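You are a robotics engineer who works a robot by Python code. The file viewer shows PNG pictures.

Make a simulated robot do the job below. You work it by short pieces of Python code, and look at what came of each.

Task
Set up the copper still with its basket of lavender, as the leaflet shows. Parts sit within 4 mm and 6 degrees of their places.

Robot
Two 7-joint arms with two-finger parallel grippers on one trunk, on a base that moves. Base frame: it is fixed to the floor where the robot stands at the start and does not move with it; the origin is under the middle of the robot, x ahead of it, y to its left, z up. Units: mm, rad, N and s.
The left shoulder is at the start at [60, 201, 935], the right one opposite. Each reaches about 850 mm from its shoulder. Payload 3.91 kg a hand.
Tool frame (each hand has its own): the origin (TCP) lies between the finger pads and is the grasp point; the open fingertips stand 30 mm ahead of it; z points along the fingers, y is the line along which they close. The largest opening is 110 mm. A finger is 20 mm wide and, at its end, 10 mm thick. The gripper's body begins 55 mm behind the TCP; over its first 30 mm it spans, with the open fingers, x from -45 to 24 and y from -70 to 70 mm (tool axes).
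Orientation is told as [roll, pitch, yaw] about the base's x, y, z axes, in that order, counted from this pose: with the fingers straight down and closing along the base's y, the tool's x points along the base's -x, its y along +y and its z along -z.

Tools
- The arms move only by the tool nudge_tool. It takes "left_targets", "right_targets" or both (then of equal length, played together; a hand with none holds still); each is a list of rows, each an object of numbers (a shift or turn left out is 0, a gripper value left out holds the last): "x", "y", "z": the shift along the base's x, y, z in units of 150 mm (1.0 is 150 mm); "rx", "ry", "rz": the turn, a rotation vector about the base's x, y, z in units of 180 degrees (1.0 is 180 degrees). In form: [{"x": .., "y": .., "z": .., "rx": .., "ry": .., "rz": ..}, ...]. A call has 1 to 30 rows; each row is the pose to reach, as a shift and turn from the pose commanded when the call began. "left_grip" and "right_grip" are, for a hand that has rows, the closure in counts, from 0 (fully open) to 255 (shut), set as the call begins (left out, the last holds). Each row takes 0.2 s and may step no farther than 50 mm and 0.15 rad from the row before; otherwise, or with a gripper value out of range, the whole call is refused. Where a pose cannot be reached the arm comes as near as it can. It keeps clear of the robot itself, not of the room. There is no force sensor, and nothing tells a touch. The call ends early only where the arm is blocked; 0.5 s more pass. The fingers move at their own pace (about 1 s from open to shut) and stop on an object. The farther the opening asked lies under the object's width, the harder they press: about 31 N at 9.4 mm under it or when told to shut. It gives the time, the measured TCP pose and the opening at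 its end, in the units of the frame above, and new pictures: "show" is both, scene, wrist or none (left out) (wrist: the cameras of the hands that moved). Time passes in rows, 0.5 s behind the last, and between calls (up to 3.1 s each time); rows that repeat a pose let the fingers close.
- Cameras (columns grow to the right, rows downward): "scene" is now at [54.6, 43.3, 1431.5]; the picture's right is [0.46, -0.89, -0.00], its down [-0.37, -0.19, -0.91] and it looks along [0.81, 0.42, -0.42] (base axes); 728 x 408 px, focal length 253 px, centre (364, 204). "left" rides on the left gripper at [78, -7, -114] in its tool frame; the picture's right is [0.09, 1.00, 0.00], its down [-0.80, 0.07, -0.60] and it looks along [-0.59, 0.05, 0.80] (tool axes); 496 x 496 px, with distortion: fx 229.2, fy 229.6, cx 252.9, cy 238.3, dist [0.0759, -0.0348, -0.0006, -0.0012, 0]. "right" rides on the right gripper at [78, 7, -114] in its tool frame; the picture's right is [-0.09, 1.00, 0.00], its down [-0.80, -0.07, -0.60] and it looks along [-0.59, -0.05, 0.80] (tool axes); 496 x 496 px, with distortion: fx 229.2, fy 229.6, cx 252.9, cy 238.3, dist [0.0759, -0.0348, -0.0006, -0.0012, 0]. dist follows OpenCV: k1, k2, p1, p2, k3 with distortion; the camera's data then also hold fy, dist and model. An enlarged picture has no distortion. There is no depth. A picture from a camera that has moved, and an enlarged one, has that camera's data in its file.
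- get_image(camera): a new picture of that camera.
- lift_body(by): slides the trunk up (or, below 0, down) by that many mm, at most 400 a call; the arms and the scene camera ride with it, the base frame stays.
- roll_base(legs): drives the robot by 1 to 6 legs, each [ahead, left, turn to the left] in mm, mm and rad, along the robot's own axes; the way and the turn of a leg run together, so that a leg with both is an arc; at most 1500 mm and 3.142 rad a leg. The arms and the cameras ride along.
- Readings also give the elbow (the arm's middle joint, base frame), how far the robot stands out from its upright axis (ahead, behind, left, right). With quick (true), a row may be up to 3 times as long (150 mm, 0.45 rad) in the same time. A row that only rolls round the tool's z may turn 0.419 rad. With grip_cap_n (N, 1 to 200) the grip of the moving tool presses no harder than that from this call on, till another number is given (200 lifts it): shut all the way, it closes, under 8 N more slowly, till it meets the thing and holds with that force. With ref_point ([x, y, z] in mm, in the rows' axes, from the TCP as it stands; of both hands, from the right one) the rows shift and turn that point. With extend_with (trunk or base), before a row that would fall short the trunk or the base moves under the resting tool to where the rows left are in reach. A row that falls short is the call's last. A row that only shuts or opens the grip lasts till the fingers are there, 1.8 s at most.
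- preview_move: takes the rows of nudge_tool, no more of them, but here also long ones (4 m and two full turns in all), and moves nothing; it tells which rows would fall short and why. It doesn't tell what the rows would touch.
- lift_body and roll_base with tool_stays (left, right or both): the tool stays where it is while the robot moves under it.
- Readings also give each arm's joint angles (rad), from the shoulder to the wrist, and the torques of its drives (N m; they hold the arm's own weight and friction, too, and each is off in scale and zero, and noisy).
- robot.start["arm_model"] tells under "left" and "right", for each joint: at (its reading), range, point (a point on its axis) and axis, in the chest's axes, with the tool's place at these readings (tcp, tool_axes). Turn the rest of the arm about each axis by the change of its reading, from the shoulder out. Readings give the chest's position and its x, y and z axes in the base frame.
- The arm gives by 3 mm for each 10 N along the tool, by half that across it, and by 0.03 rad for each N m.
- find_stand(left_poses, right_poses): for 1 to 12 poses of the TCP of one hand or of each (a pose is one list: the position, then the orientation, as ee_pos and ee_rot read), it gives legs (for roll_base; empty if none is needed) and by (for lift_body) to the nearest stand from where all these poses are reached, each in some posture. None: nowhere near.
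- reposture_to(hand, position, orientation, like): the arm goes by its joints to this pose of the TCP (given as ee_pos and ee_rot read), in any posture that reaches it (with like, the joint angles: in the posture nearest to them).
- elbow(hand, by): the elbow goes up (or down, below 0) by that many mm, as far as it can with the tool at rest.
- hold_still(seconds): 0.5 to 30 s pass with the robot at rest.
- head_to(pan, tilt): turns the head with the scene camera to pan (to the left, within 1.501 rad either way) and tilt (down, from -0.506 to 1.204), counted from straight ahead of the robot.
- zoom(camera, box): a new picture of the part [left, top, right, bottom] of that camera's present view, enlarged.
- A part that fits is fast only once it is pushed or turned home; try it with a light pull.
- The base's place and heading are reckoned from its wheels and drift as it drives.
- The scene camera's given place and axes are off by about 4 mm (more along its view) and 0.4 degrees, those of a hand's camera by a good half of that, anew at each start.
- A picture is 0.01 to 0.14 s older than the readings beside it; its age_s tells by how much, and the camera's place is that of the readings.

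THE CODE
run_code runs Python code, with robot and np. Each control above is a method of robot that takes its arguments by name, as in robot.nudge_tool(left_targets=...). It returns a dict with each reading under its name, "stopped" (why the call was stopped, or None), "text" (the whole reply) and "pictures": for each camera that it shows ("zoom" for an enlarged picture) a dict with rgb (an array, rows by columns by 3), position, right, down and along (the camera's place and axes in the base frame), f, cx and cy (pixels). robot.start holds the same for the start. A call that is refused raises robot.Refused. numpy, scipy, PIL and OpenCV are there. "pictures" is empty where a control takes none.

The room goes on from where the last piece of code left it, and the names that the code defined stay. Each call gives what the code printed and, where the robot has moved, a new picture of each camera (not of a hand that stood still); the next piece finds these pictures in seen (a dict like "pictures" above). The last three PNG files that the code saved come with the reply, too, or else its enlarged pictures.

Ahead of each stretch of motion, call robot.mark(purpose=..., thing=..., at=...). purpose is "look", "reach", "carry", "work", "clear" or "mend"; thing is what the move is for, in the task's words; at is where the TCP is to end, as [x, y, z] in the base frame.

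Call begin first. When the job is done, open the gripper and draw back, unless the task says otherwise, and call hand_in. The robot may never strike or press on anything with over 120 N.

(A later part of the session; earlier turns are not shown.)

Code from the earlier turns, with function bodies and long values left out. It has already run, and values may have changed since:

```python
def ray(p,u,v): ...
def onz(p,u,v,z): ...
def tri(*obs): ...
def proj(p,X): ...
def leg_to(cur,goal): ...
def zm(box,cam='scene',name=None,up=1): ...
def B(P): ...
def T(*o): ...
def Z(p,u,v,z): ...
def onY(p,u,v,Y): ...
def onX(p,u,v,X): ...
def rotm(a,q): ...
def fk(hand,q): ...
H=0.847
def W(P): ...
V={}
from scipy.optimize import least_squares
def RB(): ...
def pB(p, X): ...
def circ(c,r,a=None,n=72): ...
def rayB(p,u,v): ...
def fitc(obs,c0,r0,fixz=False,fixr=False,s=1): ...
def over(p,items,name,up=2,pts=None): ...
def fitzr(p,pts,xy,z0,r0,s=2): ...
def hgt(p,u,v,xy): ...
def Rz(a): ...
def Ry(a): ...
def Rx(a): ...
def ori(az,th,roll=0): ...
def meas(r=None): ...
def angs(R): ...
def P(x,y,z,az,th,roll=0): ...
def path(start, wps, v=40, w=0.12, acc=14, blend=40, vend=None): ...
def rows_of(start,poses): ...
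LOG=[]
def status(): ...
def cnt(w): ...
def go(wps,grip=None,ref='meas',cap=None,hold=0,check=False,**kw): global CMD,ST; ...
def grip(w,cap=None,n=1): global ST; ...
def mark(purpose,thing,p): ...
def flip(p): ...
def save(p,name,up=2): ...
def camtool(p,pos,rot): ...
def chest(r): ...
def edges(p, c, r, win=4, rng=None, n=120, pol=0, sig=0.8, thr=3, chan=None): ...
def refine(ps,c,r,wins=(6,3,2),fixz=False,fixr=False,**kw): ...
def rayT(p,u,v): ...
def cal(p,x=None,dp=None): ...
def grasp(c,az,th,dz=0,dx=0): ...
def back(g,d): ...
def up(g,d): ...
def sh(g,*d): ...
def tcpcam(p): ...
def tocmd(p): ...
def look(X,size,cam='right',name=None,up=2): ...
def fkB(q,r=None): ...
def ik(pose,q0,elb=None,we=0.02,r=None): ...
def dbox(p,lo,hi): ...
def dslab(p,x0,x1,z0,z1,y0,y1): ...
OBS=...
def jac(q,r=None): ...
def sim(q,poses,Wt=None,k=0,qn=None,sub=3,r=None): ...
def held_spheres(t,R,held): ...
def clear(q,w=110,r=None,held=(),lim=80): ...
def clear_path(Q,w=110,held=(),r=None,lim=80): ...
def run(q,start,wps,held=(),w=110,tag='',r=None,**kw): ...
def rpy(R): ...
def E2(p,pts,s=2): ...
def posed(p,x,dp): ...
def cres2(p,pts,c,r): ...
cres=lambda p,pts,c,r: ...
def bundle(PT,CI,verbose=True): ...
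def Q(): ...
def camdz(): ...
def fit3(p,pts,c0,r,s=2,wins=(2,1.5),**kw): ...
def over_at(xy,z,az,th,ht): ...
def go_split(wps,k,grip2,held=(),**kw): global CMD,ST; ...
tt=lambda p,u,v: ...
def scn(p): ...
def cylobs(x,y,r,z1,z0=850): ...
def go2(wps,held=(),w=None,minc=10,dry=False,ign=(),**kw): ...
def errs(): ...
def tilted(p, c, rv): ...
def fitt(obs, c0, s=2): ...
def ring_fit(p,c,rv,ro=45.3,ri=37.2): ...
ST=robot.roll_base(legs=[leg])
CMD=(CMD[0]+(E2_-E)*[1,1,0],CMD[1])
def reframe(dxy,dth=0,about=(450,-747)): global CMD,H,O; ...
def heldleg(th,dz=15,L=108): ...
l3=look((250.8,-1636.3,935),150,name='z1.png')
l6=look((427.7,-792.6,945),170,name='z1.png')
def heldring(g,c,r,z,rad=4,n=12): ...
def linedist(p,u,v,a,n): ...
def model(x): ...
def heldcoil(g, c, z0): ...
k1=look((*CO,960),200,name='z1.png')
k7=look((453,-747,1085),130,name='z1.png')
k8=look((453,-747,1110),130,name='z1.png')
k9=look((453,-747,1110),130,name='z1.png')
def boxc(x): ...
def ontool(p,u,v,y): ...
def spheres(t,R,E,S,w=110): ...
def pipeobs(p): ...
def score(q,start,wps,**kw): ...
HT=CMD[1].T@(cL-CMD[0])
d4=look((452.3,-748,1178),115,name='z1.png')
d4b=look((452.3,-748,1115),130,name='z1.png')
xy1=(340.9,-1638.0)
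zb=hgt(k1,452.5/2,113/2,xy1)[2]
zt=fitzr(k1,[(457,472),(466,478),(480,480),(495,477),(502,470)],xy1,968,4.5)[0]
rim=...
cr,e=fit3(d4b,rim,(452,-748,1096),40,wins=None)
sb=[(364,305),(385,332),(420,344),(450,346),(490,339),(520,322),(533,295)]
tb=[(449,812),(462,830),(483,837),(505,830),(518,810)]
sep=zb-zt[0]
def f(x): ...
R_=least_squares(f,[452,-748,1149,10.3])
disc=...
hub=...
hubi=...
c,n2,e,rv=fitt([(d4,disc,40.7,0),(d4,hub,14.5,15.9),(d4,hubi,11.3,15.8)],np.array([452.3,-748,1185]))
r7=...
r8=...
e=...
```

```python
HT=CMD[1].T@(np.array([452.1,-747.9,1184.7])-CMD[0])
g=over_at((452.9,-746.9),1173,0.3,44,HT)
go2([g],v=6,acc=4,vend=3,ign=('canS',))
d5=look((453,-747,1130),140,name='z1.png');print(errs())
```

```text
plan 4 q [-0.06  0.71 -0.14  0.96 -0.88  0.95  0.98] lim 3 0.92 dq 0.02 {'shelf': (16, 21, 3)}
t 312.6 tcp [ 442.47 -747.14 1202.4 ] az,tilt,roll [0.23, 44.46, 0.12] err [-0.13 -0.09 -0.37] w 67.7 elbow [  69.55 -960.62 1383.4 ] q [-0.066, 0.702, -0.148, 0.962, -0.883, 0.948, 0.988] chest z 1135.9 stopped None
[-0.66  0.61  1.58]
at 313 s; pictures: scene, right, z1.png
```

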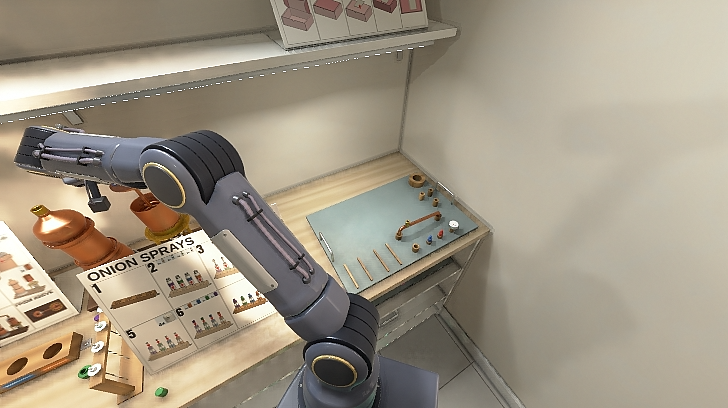

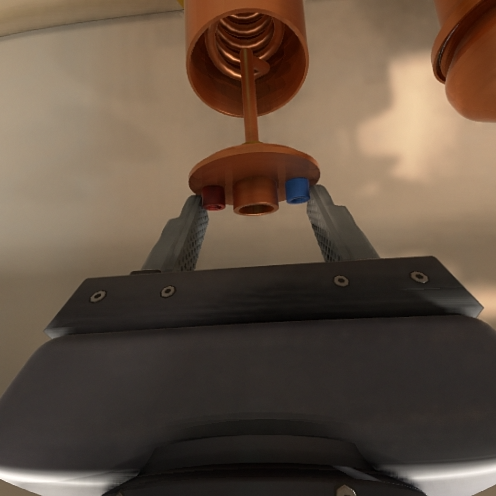

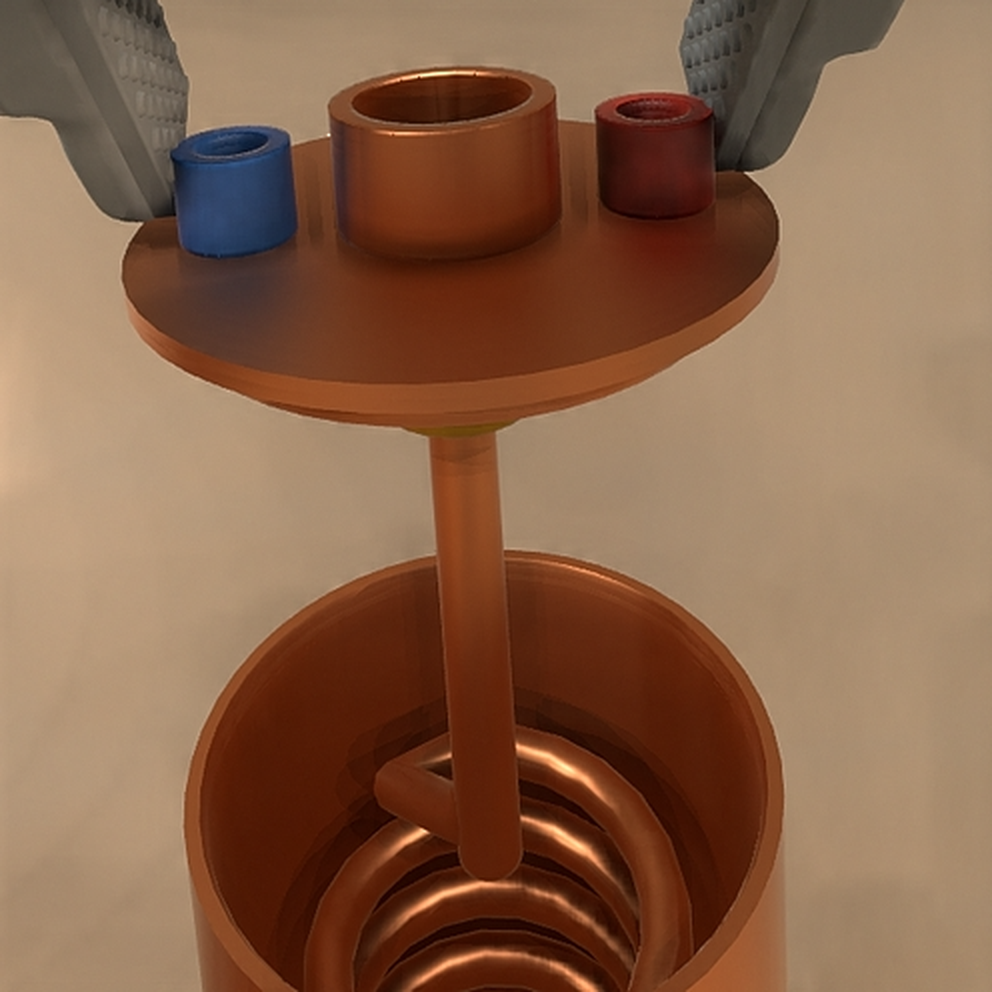

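```python
rim=[(184,812),(195,740),(230,672),(290,610),(360,572),(435,553),(510,550),(590,563),(665,600),(730,665),(770,735),(784,805),(770,880),(735,945),(685,985),(195,885),(225,945),(262,985)]
cr2,e=fit3(d5,rim,(452,-748,1096),40,wins=None);print('rim',cr2,e,cr2-cr)
for c_,p in((cr,d4b),(cr2,d5)):
    a=refine(p,c_,40,wins=(2,1.5),fixr=True,rng=[(85,168),(192,275)]);print('auto',a[0],a[2])
sb2=[(402,428),(430,435),(460,437),(490,433),(518,420)];tb2=[(460,858),(472,875),(492,881),(512,874),(523,855)]
def f(x): return np.r_[cres(d5,np.array(sb2)/2,np.array([x[0],x[1],x[2]]),10.3),cres(d5,np.array(tb2)/2,np.array([x[0],x[1],x[2]-sep]),4.5),[(hgt(d5,463/2,445/2,x[:2])[1]-x[1])*5]]
R_=least_squares(f,[452,-748,1149]);print('coil axis',R_.x,np.abs(R_.fun).max())
print('lid',CMD[0]+CMD[1]@HT, 'tube at top',hgt(d5,463/2,445/2,(453,-747)))
```

```text
rim [ 452.7  -746.1  1096.81] 0.42 [-0.56  0.4   1.09]
auto [ 452.55 -746.57 1096.19] 0.018749476040836686
auto [ 452.4  -746.31 1096.94] 0.018521139321702976
coil axis [ 452.96 -746.62 1148.51] 0.17434214887450963
lid [ 452.9 -746.9 1173. ] tube at top [ 453.01 -746.6  1141.02]
at 313 s; pictures: none, as the robot has not moved
```

```python
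camdz()
go2([sh(CMD,0,0.3,-20)],v=6,acc=3,vend=4,ign=('canS',))
d6=look((453,-747,1130),140,name='z1.png');print(errs());camdz()
```

```text
cam-cmd [-0.71  1.39  2.43] meas-cmd [-0.13 -0.09 -0.37] fk-cmd [-1.13  0.53  2.68] tq [-6.99, -15.23, 1.51, -5.19, -0.45, -0.74, -0.02]
plan 6 q [-0.06  0.72 -0.16  1.   -0.89  0.91  1.02] lim 3 0.92 dq 0.01 {'shelf': (17, 21, 0)}
t 314.1 tcp [ 441.32 -745.23 1182.3 ] az,tilt,roll [0.42, 44.0, 0.08] err [-1.29  1.52 -0.47] w 67.7 elbow [  73.55 -960.16 1380.1 ] q [-0.061, 0.714, -0.161, 1.002, -0.89, 0.908, 1.021] chest z 1135.8 stopped None
[-1.47  1.37  0.63]
cam-cmd [-1.7   1.96  0.54] meas-cmd [-1.29  1.52 -0.47] fk-cmd [-1.42  0.64  1.83] tq [-7.99, -16.25, 0.97, -5.01, -0.64, -0.89, 0.1]
at 314 s; pictures: scene, right, z1.png
```

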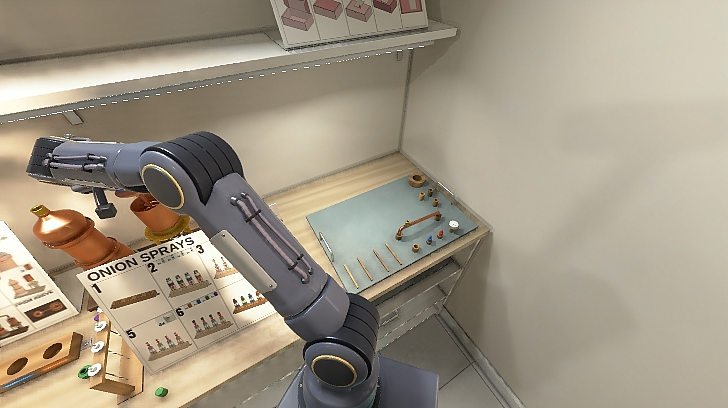

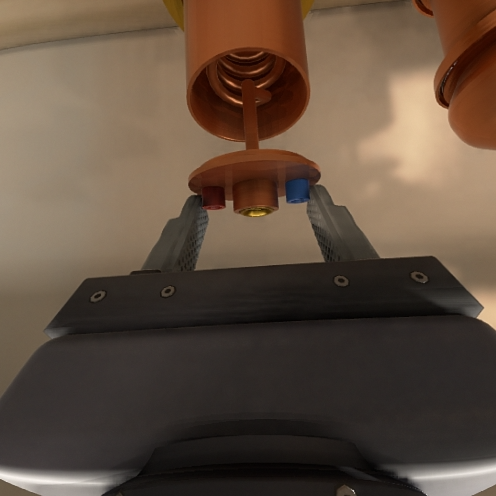

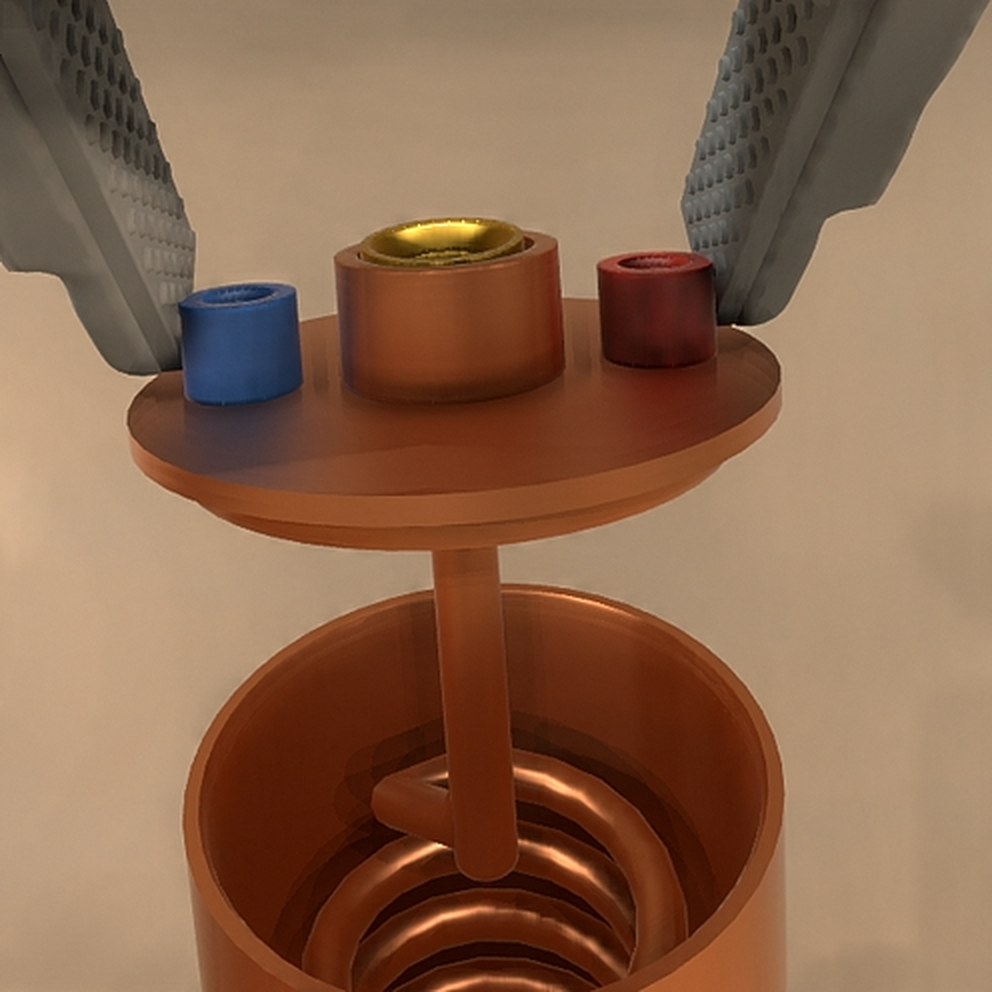

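```python
disc=[(127,420),(135,400),(158,378),(300,321),(338,314),(565,298),(598,299),(740,328),(772,352),(781,375),(765,403),(715,436),(640,465),(550,485),(440,495),(330,495),(240,485),(170,465),(138,443)]
hub=[(334,262),(343,250),(360,243),(525,230),(548,235),(558,243),(545,253),(500,264),(440,271),(380,271),(348,268)]
c,n2,e,rv=fitt([(d6,disc,40.7,0),(d6,hub,14.5,15.9)],np.array([452.9,-746.6,1153]));print('lid',c,np.degrees(rv),e,'pred',CMD[0]+CMD[1]@HT)
a=refine(d6,np.array([453,-747,1097.]),40,wins=(4,2,1.5),fixr=True,rng=[(60,168),(192,300)]);print('rim',a[0],a[2])
st=[(360,247),(375,232),(410,221),(450,218),(495,222),(520,232),(524,243),(500,257),(450,266),(400,266),(370,258)]
print('socket top',fit3(d6,st,(453,-747,1169),10.35,wins=None),hgt(d6,442/2,243/2,(453,-747)))
print('tube',hgt(d6,466/2,555/2,(453,-747)),fitc([E2(d6,[(455,858),(467,875),(487,881),(507,874),(519,855)])],np.array([453,-747,a[0][2]-17.8]),4.5,fixz=True))
d6s=look((451,-747,1140),190,cam='scene',name='z0.png')
```

```text
lid [ 452.55 -746.59 1152.83] [-0.18  6.05] 0.08 pred [ 452.9 -746.6 1153. ]
rim [ 452.49 -746.72 1097.82] 0.032141952549329555
socket top (array([ 449.84, -746.07, 1170.9 ]), 0.15) [ 453.02 -746.1  1169.74]
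tube [ 453.01 -746.52 1126.57] (array([ 454.22, -746.72, 1080.02]), np.float64(4.530287566461638), 0.03077127492338882)
at 314 s; pictures: z0.png
```

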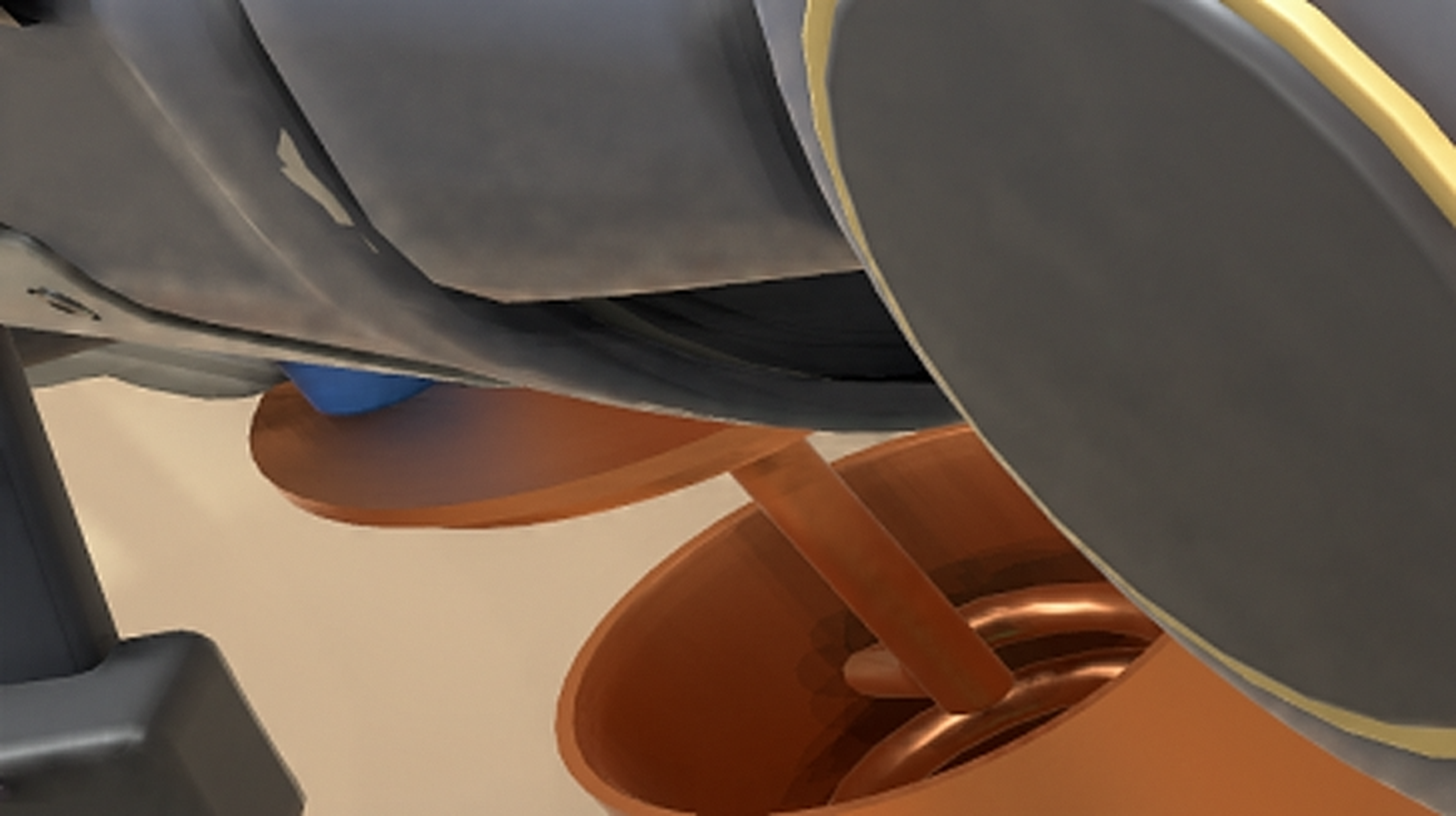

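```python
HT=CMD[1].T@(c-CMD[0])
g1=over_at((452.7,-746.6),1147,0.3,50,HT);g2=over_at((452.7,-746.6),1108,0.3,50,HT)
mark('carry','lid',over_at((452.7,-746.6),1100,0.3,50,HT))
go2([g1,g2],v=12,acc=5,vend=4,w=0.05 if 0 else None,blend=4,ign=('canS',),dry=True)
pp=path(CMD,[g1,g2],v=12,w=0.045,acc=5,vend=4,blend=4)
for p_ in pp:print((p_[0]+p_[1]@HT).round(2),np.round(angs(p_[1]),1))
```

```text
plan 7 q [-0.12  0.74 -0.29  1.19 -1.08  0.71  1.3 ] lim 3 1.0 dq 0.12 {'shelf': (34, 21, 0), 'onion': (26, 45, 6)}
[ 452.57 -746.6  1152.37] [ 0.3 44.5  0. ]
[ 452.61 -746.6  1151.01] [ 0.3 45.8 -0. ]
[ 452.67 -746.6  1148.85] [ 0.3 48.1  0. ]
[ 452.7  -746.6  1144.03] [ 0.3 50.   0. ]
[ 452.7  -746.6  1133.74] [ 0.3 50.   0. ]
[ 452.7  -746.6  1123.44] [ 0.3 50.   0. ]
[ 452.7  -746.6  1114.86] [ 0.3 50.   0. ]
[ 452.7  -746.6  1109.72] [ 0.3 50.   0. ]
[ 452.7 -746.6 1108. ] [ 0.3 50.   0. ]
at 314 s; pictures: none, as the robot has not moved
```

```python
go([g1,g2],ref='cmd',v=12,w=0.045,acc=5,vend=4,blend=4)
d7=look((453,-747,1112),125,name='z1.png');print(errs());camdz()
```

```text
t 316.2 tcp [ 438.41 -746.33 1137.7 ] az,tilt,roll [0.22, 50.31, 0.18] err [-1.27  0.45  0.96] w 67.7 elbow [  62.96 -944.56 1382.3 ] q [-0.129, 0.735, -0.3, 1.192, -1.077, 0.703, 1.309] chest z 1135.8 stopped None
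[-0.56  0.56  2.34]
cam-cmd [0.48 0.33 3.05] meas-cmd [-1.27  0.45  0.96] fk-cmd [-0.9   0.91  3.01] tq [-8.22, -15.38, 0.59, -4.82, -0.6, -0.54, 0.07]
at 316 s; pictures: scene, right, z1.png
```

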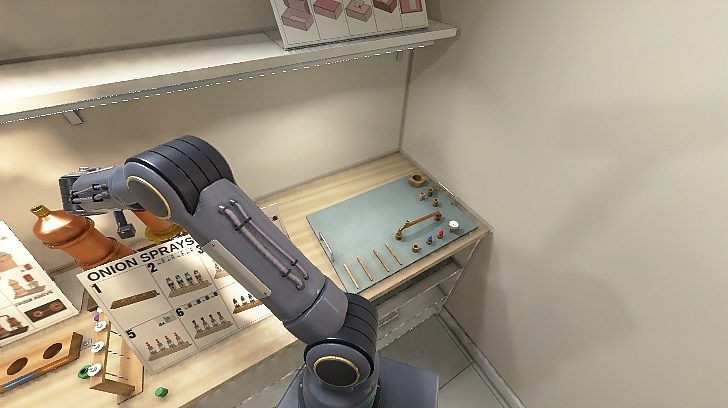

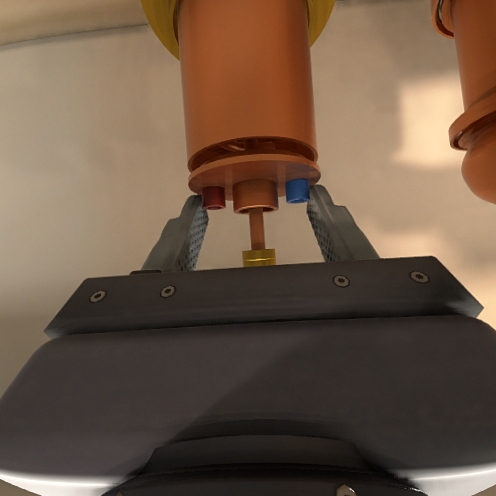

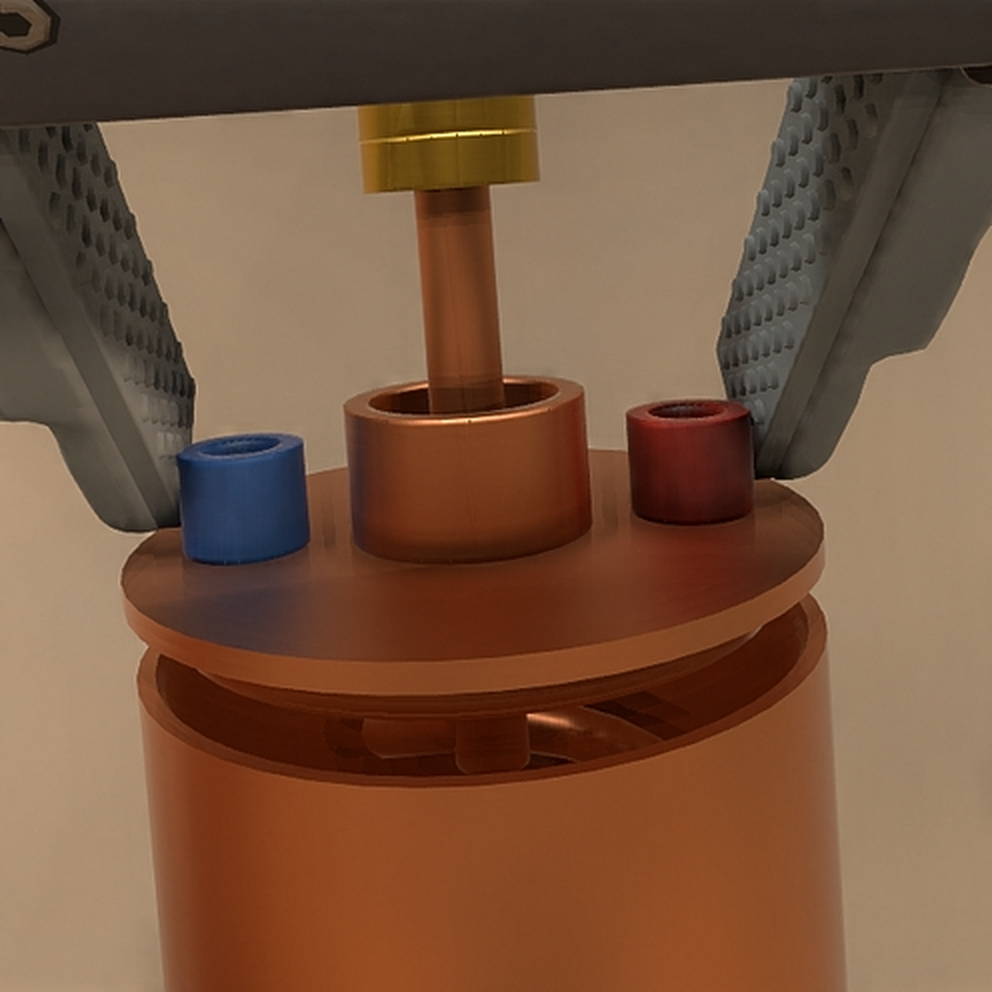

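```python
disc=[(121,582),(130,557),(157,531),(308,477),(347,467),(590,449),(625,451),(778,483),(815,510),(825,535),(808,566),(755,600),(680,628),(590,648),(480,660),(360,661),(260,652),(180,632),(135,606)]
hub=[(344,405),(352,396),(380,386),(428,379),(505,375),(555,378),(584,388),(570,402),(520,416),(460,424),(395,424),(355,416)]
c,n2,e,rv=fitt([(d7,disc,40.7,0),(d7,hub,14.5,15.9)],np.array([452.7,-746.6,1108]));print('lid',c,np.degrees(rv),e,'pred',CMD[0]+CMD[1]@HT)
rim=[(149,648),(137,677),(150,712),(200,748),(280,773),(380,786),(480,786),(580,774),(680,747),(760,708),(812,667),(829,630),(815,600)]
print('rim',fit3(d7,rim,(452.7,-746.6,1096),40,wins=None))
for z in(1095.2,1096,1096.8):print(fitc([E2(d7,rim)],np.array([452.7,-746.6,z]),40,fixz=True))
```

```text
lid [ 452.82 -746.52 1108.04] [ 0.37 -0.38] 0.14 pred [ 452.7 -746.6 1108. ]
rim (array([ 452.24, -746.69, 1096.7 ]), 0.13)
(array([ 456.38, -746.8 , 1095.2 ]), np.float64(41.137590140229285), 0.13777593892753034)
(array([ 454.17, -746.74, 1096.  ]), np.float64(40.530335292097746), 0.13573575995499443)
(array([ 451.97, -746.68, 1096.8 ]), np.float64(39.92307076485982), 0.13369584212172445)
at 316 s; pictures: none, as the robot has not moved
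```

```python
go2([sh(CMD,-0.3,-0.1,-10.3)],v=4,acc=3,vend=2,ign=('canS',))
d8=look((453,-747,1112),125,name='z1.png');print(errs());camdz()
```

```text
plan 5 q [-0.12  0.75 -0.31  1.2  -1.09  0.68  1.33] lim 3 1.16 dq 0.01 {'onion': (22, 45, 3)}
t 317.5 tcp [ 438.26 -745.4  1129.7 ] az,tilt,roll [0.26, 50.42, 0.07] err [-1.12  1.48  3.26] w 67.7 elbow [  66.65 -942.24 1380.  ] q [-0.133, 0.745, -0.312, 1.204, -1.091, 0.686, 1.333] chest z 1136.0 stopped None
[-0.86  1.29  4.91]
cam-cmd [0.08 0.78 5.09] meas-cmd [-1.12  1.48  3.26] fk-cmd [-1.54  1.61  6.37] tq [-6.99, -11.95, 0.58, -3.25, 0.05, -0.44, 0.25]
at 318 s; pictures: scene, right, z1.png
```

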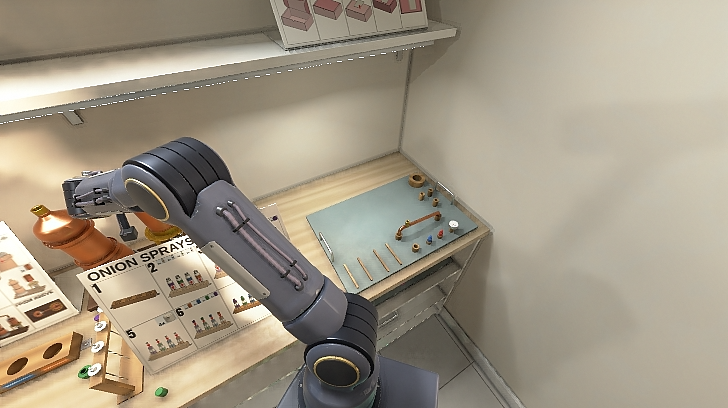

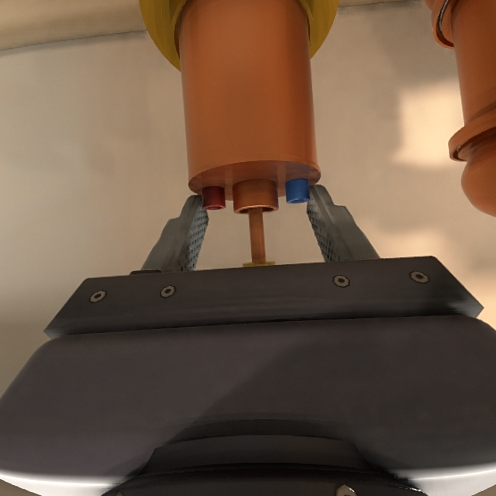

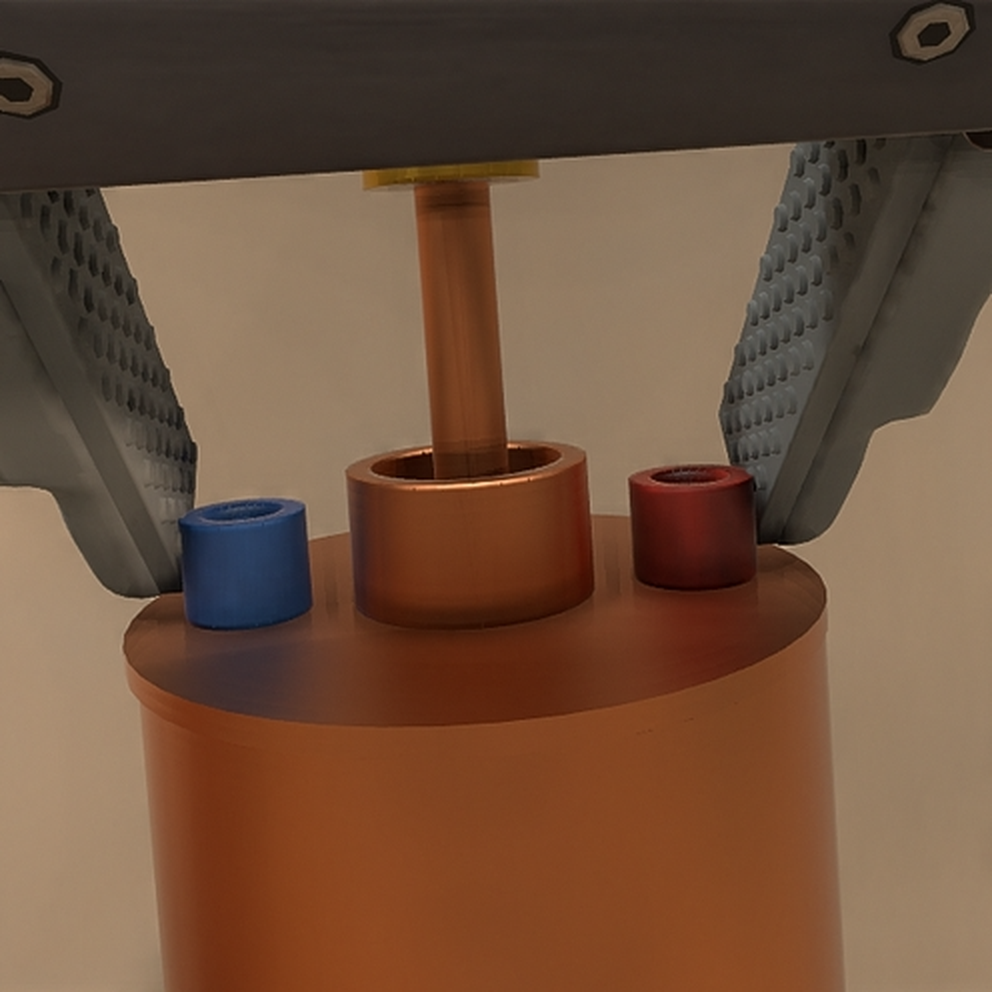

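```python
mark('clear','lid',up(CMD,40))
go([up(CMD,2.8)],ref='cmd',grip=82,hold=1)
d9=look((453,-747,1112),125,name='z1.png');print(errs());V['lid9']=d9
s8=look((65,-1505,880),120,cam='scene',name='z0.png')
s9=look((120,-1490,900),330,cam='scene',name='z2.png')
print(ST['text'][:1500])
```

```text
t 318.2 tcp [ 438.43 -744.98 1129.7 ] az,tilt,roll [0.27, 50.42, 0.04] err [-0.95  1.89  0.46] w 81.5 elbow [  66.65 -942.24 1380.  ] q [-0.133, 0.745, -0.312, 1.204, -1.089, 0.688, 1.332] chest z 1135.8 stopped None
[-0.7   1.55  1.84]
time: 318.2
left_ee_pos: [457.4, 33.9, 1335.6]
left_ee_rot: [0.001, 0.003, 1.624]
left_grip_width: 110.1
left_joint angles: [0.019, 0.002, -0.005, 1.257, -0.365, 1.855, -0.131]
left_joint torques: [-1.87, -5.52, 1.87, -5.18, -0.01, -0.13, 0.01]
left_elbow: [509.7, -263.7, 1448.0]
right_ee_pos: [1175.3, 404.3, 1129.7]
right_ee_rot: [0.001, -0.88, 0.851]
right_grip_width: 81.5
right_joint angles: [-0.133, 0.745, -0.312, 1.204, -1.089, 0.688, 1.332]
right_joint torques: [-7.84, -15.58, 0.53, -4.61, -0.53, -0.48, 0.1]
right_elbow: [1076.9, -4.9, 1380.0]
right joints allow a turn about the tool's z of: [2.793, -4.363]
trunk travel left (down, up): [-579.0, 11.0]
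robot x, y, heading: [833.6, -309.1, 1.623]
stands out: [748.0, 287.0, 427.0, 437.0]
chest position: [831.6, -303.8, 1135.8]
chest axes: [[-0.0527, 0.9986, -0.0019], [-0.9986, -0.0527, -0.0002], [-0.0003, 0.0019, 1.0]]
head pan, tilt: [-1.3, 0.799]
at 318 s; pictures: scene, right, z1.png, z0.png, z2.png
```

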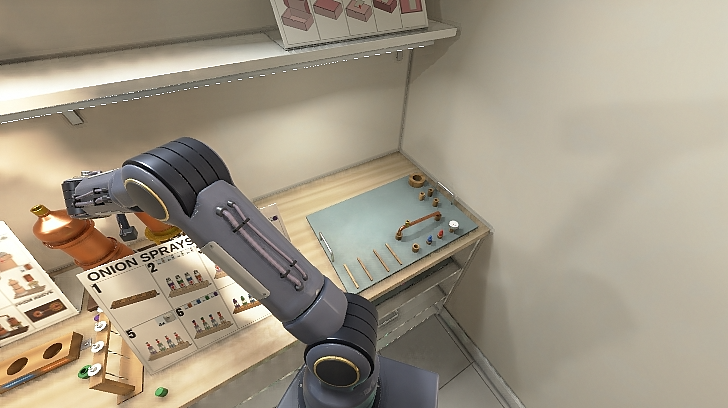

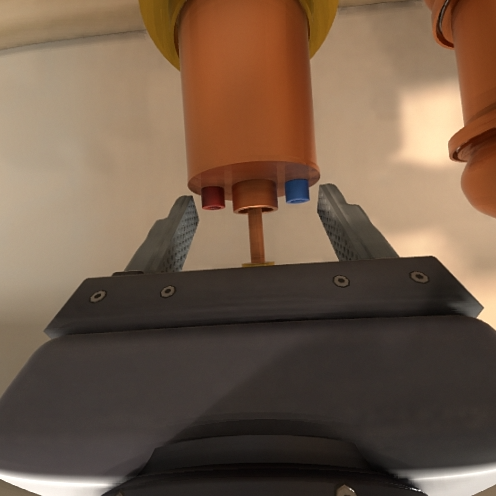

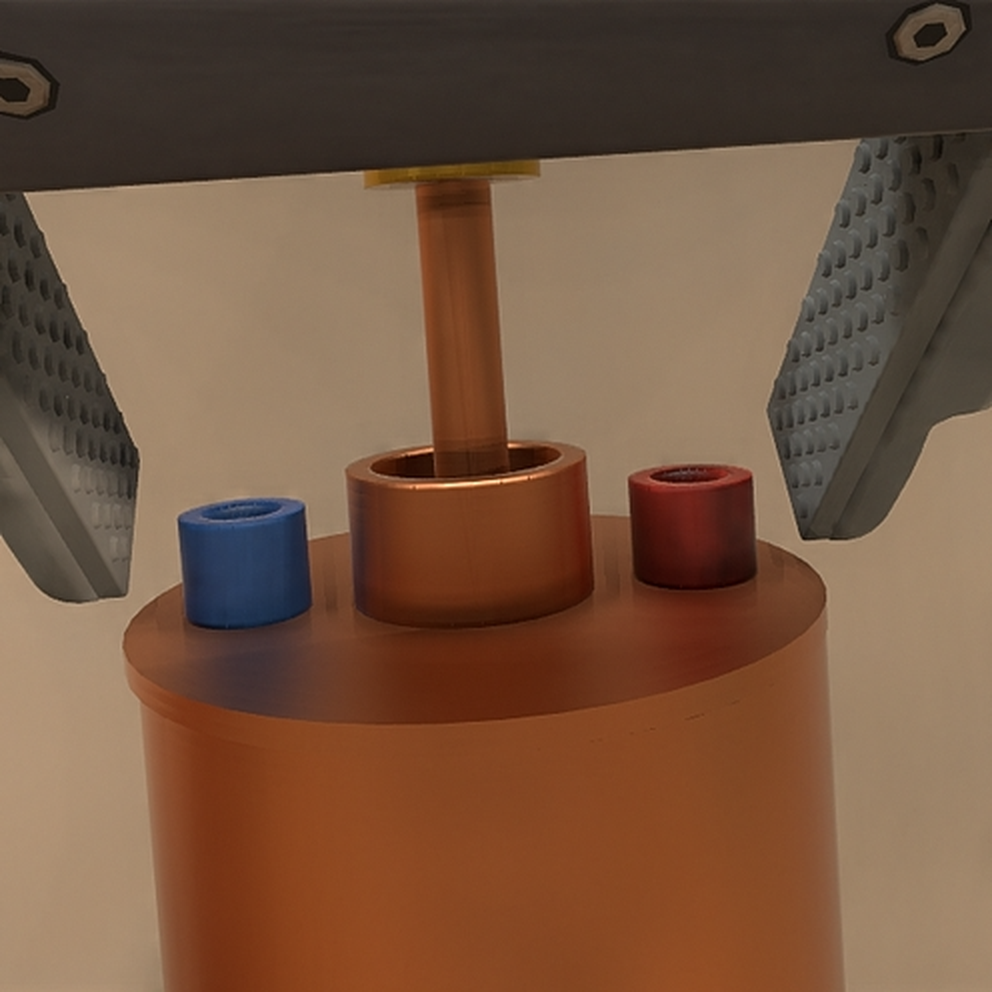

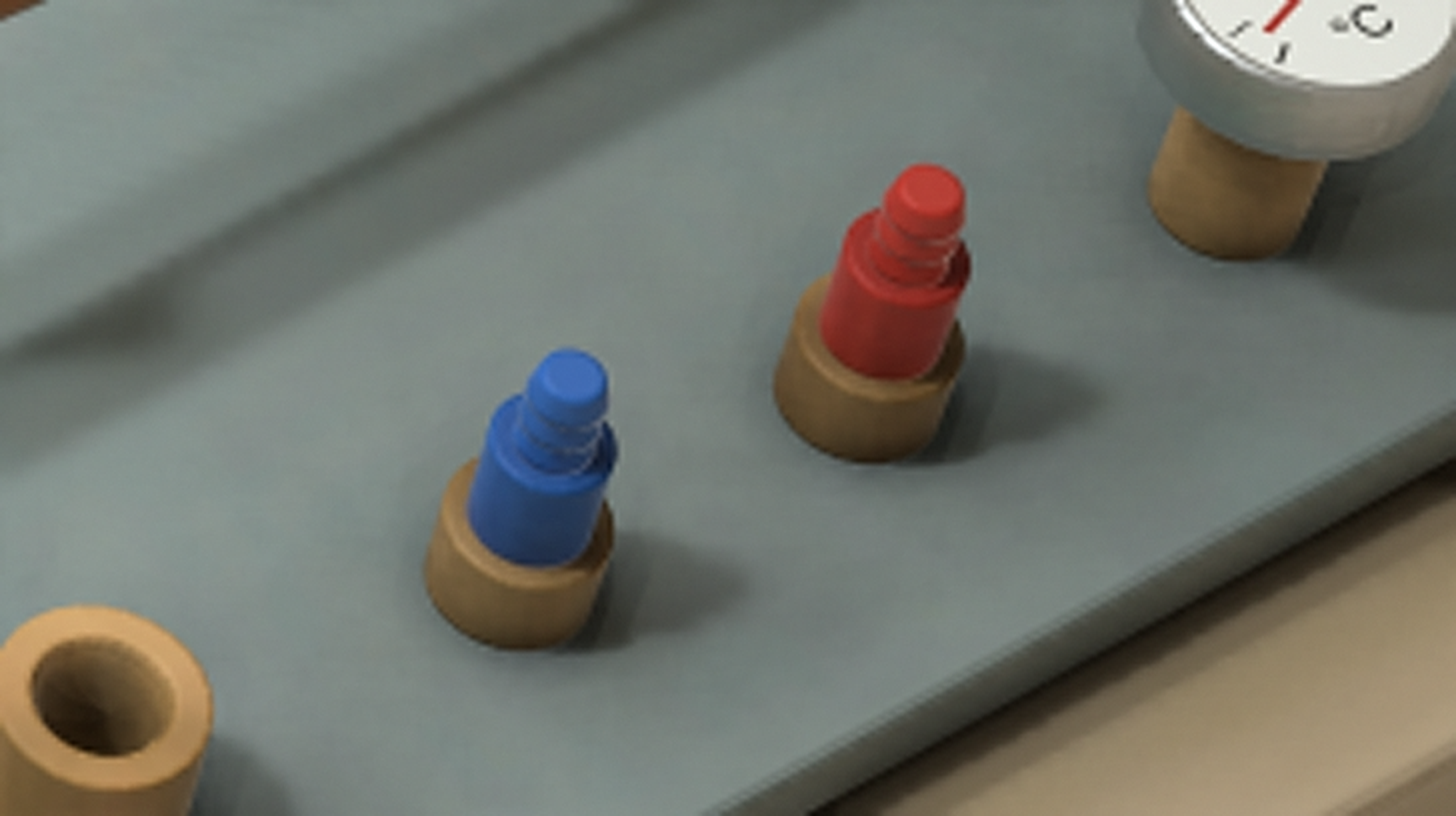

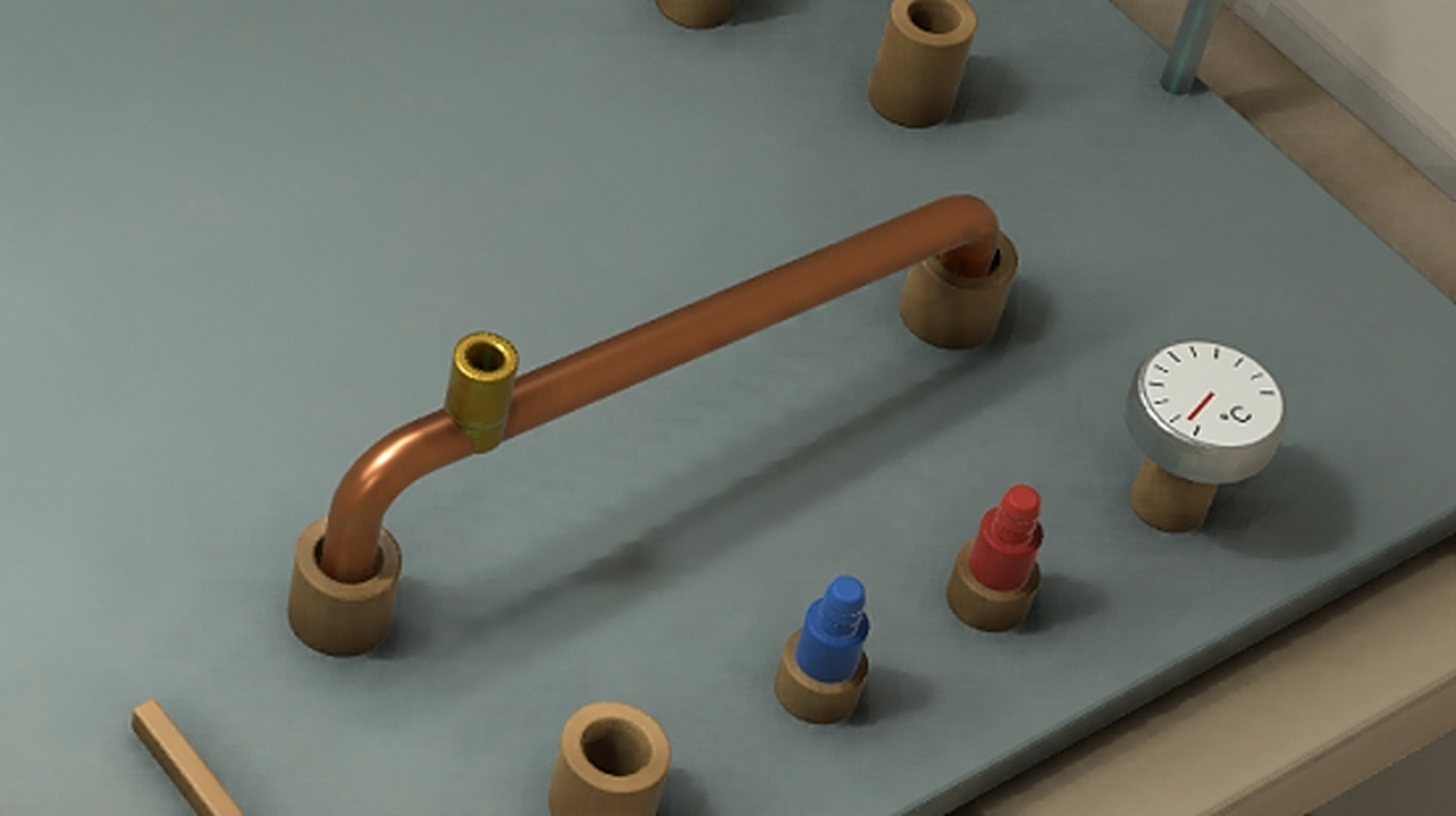

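```python
s8c=scn(s8)
NZ={}
for k,hb,ht,bt,top in(('blue',[(427,585),(445,620),(480,643),(520,649),(565,637),(597,605)],[(440,515),(455,555),(495,582),(545,586),(590,565),(613,530)],[(487,432),(497,462),(525,486),(560,491),(597,477),(617,450)],(570,373)),('red',[(775,395),(790,430),(825,456),(865,462),(910,451),(940,420)],[(792,330),(805,367),(845,394),(895,398),(940,378),(964,345)],[(843,245),(853,275),(880,298),(915,304),(950,292),(969,265)],(927,188))):
    c,r,e=fitc([E2(s8c,hb)],np.array([65,-1500,863.5]),9,fixz=True)
    print(k,c,round(r,2),'holder top',fitzr(s8c,ht,c[:2],873,9)[0],'body top',fitzr(s8c,bt,c[:2],886,7)[0],'top',hgt(s8c,top[0]/2,top[1]/2,c[:2]));NZ[k]=c[:2]
print('barb dia',np.linalg.norm(hgt(s8c,527/2,385/2,NZ['blue'])-hgt(s8c,608/2,390/2,NZ['blue'])))
def onx(p,u,v,x):
    o,d=rayB(p,u/2,v/2);t,R=p['cmd'];o=R.T@(o-t);d=R.T@d;q=o+d*(x-o[0])/d[0];return (round(float(abs(q[1])-p['w']/2),1),round(float(q[2]),1))
print([onx(d7,u,v,11.4) for u,v in((760,477),(800,475),(825,462),(868,365),(922,350),(950,295),(990,230),(95,510),(58,425),(0,418))])
print([onx(l3,u,v,11.4) for u,v in((515,412),(570,410),(592,385),(600,305),(640,297),(655,205),(692,58),(245,68),(292,232),(308,320),(343,325),(355,390),(380,422))])
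print([ontool(d9,u,v,s*40.75).tolist() for u,v,s in((140,458,1),(128,596,1),(22,195,1),(767,410,-1),(802,538,-1),(862,138,-1))])
```

```text
blue [   64.4  -1474.59   863.5 ] 9.47 holder top [874.     9.03] body top [888.56   6.73] top [   64.76 -1474.34   900.53]
red [-855.74 -682.87  863.5 ] 1240.45 holder top [1594.65  672.16] body top [1594.65  672.16] top [-601.77 -515.17 2276.48]
barb dia 8.781528401608133
[(1.1, 26.1), (6.1, 26.5), (8.6, 23.5), (8.2, 1.3), (13.4, -0.9), (13.2, -10.9), (13.8, -21.2), (9.3, 19.6), (8.1, 0.0), (13.1, -2.3)]
[(-0.5, 17.5), (6.3, 18.2), (8.6, 12.1), (8.1, -5.9), (12.3, -6.9), (12.0, -23.1), (12.7, -42.9), (14.0, -44.9), (13.3, -22.9), (13.8, -7.2), (10.3, -5.7), (10.4, 8.7), (8.1, 17.3)]
[[-7.4, 40.8, 26.2], [11.4, 40.8, 26.4], [-6.6, 40.8, -24.0], [-8.0, -40.8, 27.2], [10.6, -40.8, 27.1], [-7.9, -40.8, -23.0]]
at 318 s; pictures: none, as the robot has not moved
```

```python
NZ['red']=np.array([64.4,-1524.8])
def fingerpts(w):
    L=[]
    for z in np.arange(-55,27.1,1.5):
        tk=10.5 if z>8.5 else 16.5
        for x in np.arange(-8.5,11.6,2):
            for y in np.linspace(0,tk,6):
                L.append((x,w/2+y,z));L.append((x,-w/2-y,z))
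    return np.array(L)
AX=np.array([451.8,-745.3])
hubO=cylobs(*AX,14.5,1117.8,1000);tubeO=cylobs(AX[0],AX[1]-0.3,4.5,1151,1000);sockO=cylobs(AX[0],AX[1]-0.3,10.4,1171.5,1150)
sS=AX+[0,27]
sho=fkB(Q())[2][1];print(sho)
for nm,zlow,dia in(('barb',1129.3,8.8),('body',1120,13.5)):
  for thv in(45,55,65,75):
    row=[]
    for az in(0,-10,-20,-30,-40,-50,-60):
        R=ori(az,thv)
        # contact line passes 2 mm inside the lowest pad corner
        low=np.array([11.4,0,26.5]);f_=np.array([np.cos(np.radians(az)),np.sin(np.radians(az)),0])
        t=np.array([*sS,zlow])-R@low+f_*(2.0 if thv>50 else 0)
        m=99
        for w,dz in((dia,0),(dia,6),(dia,12),(dia+6,0)):
            Pw=t+[0,0,dz]+fingerpts(w)@R.T
            m=min(m,tubeO(Pw).min(),sockO(Pw).min())
        wr=t+[0,0,12]-R[:,2]*205
        row.append(f'{az}:{m:.1f}/{np.linalg.norm(wr-sho):.0f}')
    print(nm,thv,' '.join(row))
```

```text
[ -136.6  -1058.9   1136.03]
barb 45 0:0.0/578 -10:0.0/597 -20:0.0/618 -30:0.0/642 -40:0.0/668 -50:0.0/694 -60:0.0/720
barb 55 0:0.0/551 -10:0.0/573 -20:0.0/599 -30:0.0/628 -40:0.0/658 -50:0.0/689 -60:0.3/719
barb 65 0:0.0/527 -10:0.0/552 -20:0.0/582 -30:0.0/615 -40:0.0/650 -50:0.9/685 -60:3.3/719
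barb 75 0:0.0/508 -10:0.0/537 -20:0.2/570 -30:0.8/606 -40:1.6/644 -50:4.1/682 -60:6.6/718
body 45 0:0.0/576 -10:0.0/594 -20:0.0/615 -30:0.0/640 -40:0.0/665 -50:0.4/691 -60:2.2/718
body 55 0:0.0/549 -10:0.0/571 -20:0.0/597 -30:0.0/625 -40:0.0/656 -50:0.0/687 -60:1.4/717
body 65 0:0.0/525 -10:0.0/550 -20:0.0/581 -30:0.0/614 -40:0.0/648 -50:0.6/683 -60:3.3/717
body 75 0:0.0/507 -10:0.0/536 -20:0.0/569 -30:0.0/605 -40:1.1/643 -50:3.8/681 -60:6.6/718
at 318 s; pictures: none, as the robot has not moved
```

```python
print(l6['w'],k8['w'],k9['w'],d7['w'],d9['w'])
def ray_t(p,u,v,s):
    o,d=rayB(p,u/2,v/2);t,R=p['cmd'];o=R.T@(o-t);d=R.T@d;o=o.copy();o[1]-=s*p['w']/2;return o,d
def tri_t(*obs):
    A=np.zeros((3,3));b=np.zeros(3)
    for o,d in obs:d=d/np.linalg.norm(d);M=np.eye(3)-np.outer(d,d);A+=M;b+=M@o
    X=np.linalg.solve(A,b);return X.round(1),[round(float(np.linalg.norm(np.cross(X-o,d/np.linalg.norm(d)))),2) for o,d in obs]
print('step outer L',tri_t(ray_t(k8,303,505,1),ray_t(k9,180,515,1),ray_t(d8,0,487,1)))
print('step outer R',tri_t(ray_t(k8,648,481,-1),ray_t(k9,763,468,-1),ray_t(d8,930,412,-1)))
print('step inner L',tri_t(ray_t(k8,341,508,1),ray_t(k9,228,519,1),ray_t(d8,52,491,1)))
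print('step inner R',tri_t(ray_t(k8,606,489,-1),ray_t(k9,716,481,-1),ray_t(d8,872,428,-1)))
print('tip outer L',tri_t(ray_t(k8,356,595,1),ray_t(k9,258,606,1),ray_t(d8,100,585,1)))
print('tip outer R',tri_t(ray_t(k8,597,575,-1),ray_t(k9,694,570,-1),ray_t(d8,832,520,-1)))
for x in(11.4,4,-3):print(x,[onx(k8,u,v,x) for u,v in((356,595),(345,540),(341,508),(303,505),(286,412),(237,238),(597,575),(606,489),(648,481),(662,385),(700,226))])
```

```text
8.9 8.1 34.4 67.7 81.5
step outer L (array([ 9.1, 15.1,  2.2]), [0.19, 0.11, 0.16])
step outer R (array([ 10.4, -14.6,   0.3]), [0.2, 0.13, 0.15])
step inner L (array([ 7.3, 11.2,  6.9]), [0.34, 0.27, 0.22])
step inner R (array([  7.2, -11.1,   7.6]), [0.23, 0.1, 0.16])
tip outer L (array([ 8. , 11.2, 28.4]), [0.6, 0.43, 0.51])
tip outer R (array([  7. , -11.8,  30.3]), [0.36, 0.32, 0.06])
11.4 [(10.9, 20.3), (10.9, 6.4), (10.7, -0.7), (14.5, -1.9), (14.0, -19.2), (14.5, -43.0), (10.4, 20.4), (9.8, -0.1), (14.3, -1.1), (13.7, -18.9), (14.1, -40.8)]
4 [(12.0, 35.4), (12.0, 19.9), (11.8, 12.0), (16.1, 10.6), (15.5, -8.6), (16.1, -35.3), (12.7, 35.6), (12.0, 12.6), (17.1, 11.5), (16.3, -8.3), (16.8, -32.8)]
-3 [(13.1, 49.7), (13.1, 32.7), (12.8, 24.0), (17.6, 22.5), (16.9, 1.3), (17.6, -27.9), (14.9, 49.9), (14.1, 24.7), (19.6, 23.5), (18.9, 1.7), (19.4, -25.2)]
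at 318 s; pictures: none, as the robot has not moved
```

```python
last=None
for cm,st in LOG:
    x,y,h=st['robot x, y, heading']
    if last is None or abs(x-last[0])+abs(y-last[1])>3:
        print(st['time'],B([x,y,0])[:2].round(),round(np.degrees(h-H),1),'stands',st['stands out']);last=(x,y)
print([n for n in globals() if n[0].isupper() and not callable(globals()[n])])
print(B(ST['left_ee_pos']),B(ST['left_elbow']))
im=robot.get_image(camera='scene')['pictures']['scene'];print(B(im['position']))
z=robot.zoom(camera='scene',box=[250,230,560,408])
```

```text
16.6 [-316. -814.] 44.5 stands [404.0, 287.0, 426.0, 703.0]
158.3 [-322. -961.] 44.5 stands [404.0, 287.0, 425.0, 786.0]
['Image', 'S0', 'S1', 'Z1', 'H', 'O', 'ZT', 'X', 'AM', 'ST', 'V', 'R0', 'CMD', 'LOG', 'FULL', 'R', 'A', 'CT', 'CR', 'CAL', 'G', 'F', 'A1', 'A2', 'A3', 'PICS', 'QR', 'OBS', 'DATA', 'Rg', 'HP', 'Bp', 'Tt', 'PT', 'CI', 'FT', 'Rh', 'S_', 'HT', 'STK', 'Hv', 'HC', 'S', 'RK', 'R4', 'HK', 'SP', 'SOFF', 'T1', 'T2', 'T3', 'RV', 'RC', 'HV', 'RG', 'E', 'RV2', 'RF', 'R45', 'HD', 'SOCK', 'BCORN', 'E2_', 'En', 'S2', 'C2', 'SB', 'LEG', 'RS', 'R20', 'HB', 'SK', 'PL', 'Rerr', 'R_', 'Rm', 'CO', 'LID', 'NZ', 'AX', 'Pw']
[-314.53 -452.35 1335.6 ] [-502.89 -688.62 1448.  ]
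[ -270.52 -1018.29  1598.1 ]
at 318 s; pictures: 651_zoom.png
```

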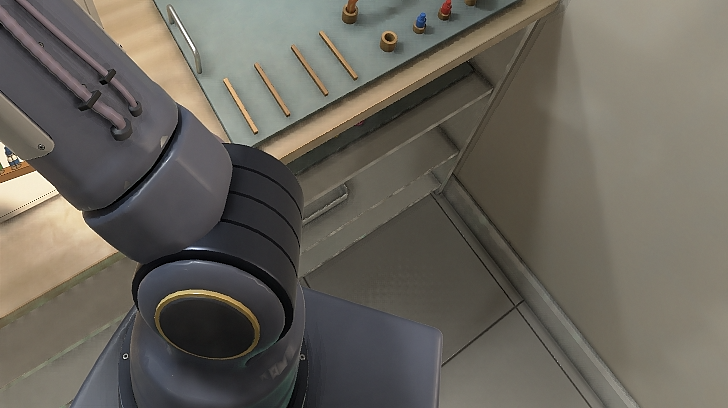

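```python
def shifted(dy):
    r=dict(ST);r['chest position']=list(np.array(ST['chest position'])+RB().T@[0.04*dy,dy,0]);return r
OBS['canS']=lambda p:np.minimum.reduce([cylobs(*AX,41,1102,999)(p),cylobs(*AX,14.5,1118,999)(p),cylobs(*AX,4.5,1152,999)(p),cylobs(*AX,10.5,1172,1150)(p)])
sB=AX+[0,27];sR=AX-[0,27]
def lowgrip(xy,zlow,az,th,df=0):
    R=ori(az,th);return (np.array([*xy,zlow])-R@[11.4,0,26.5]+df*np.array([np.cos(np.radians(az)),np.sin(np.radians(az)),0]),R)
for az in(-50,-55,-60):
  for thv in(45,50,55):
    m=[99]*3
    for w,dz in((13.5,0),(13.5,6),(13.5,12),(21,0)):
        t,R=lowgrip(sB,1115+dz,az,thv);Pw=t+fingerpts(w)@R.T
        m=np.minimum(m,[hubO(Pw).min(),tubeO(Pw).min(),sockO(Pw).min()])
    print(az,thv,m.round(1),[round(float(np.linalg.norm(t+[0,0,14]-R[:,2]*205-sho-[0.04*d,d,0]))) for d in(0,100,125,147)])
```

```text
-50 45 [2.9 2.7 3.9] [691, 625, 611, 598]
-50 50 [3.4 4.  4.5] [688, 621, 606, 593]
-50 55 [4.  5.4 5. ] [686, 617, 601, 588]
-55 45 [3.9 4.2 4.8] [704, 639, 624, 611]
-55 50 [4.6 5.5 5.4] [703, 636, 620, 607]
-55 55 [5.2 6.9 5.8] [702, 633, 617, 604]
-60 45 [4.8 5.4 5.7] [717, 652, 637, 624]
-60 50 [5.5 6.8 6.2] [717, 650, 635, 622]
-60 55 [6.2 8.2 6.6] [717, 648, 633, 619]
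at 318 s; pictures: none, as the robot has not moved
```

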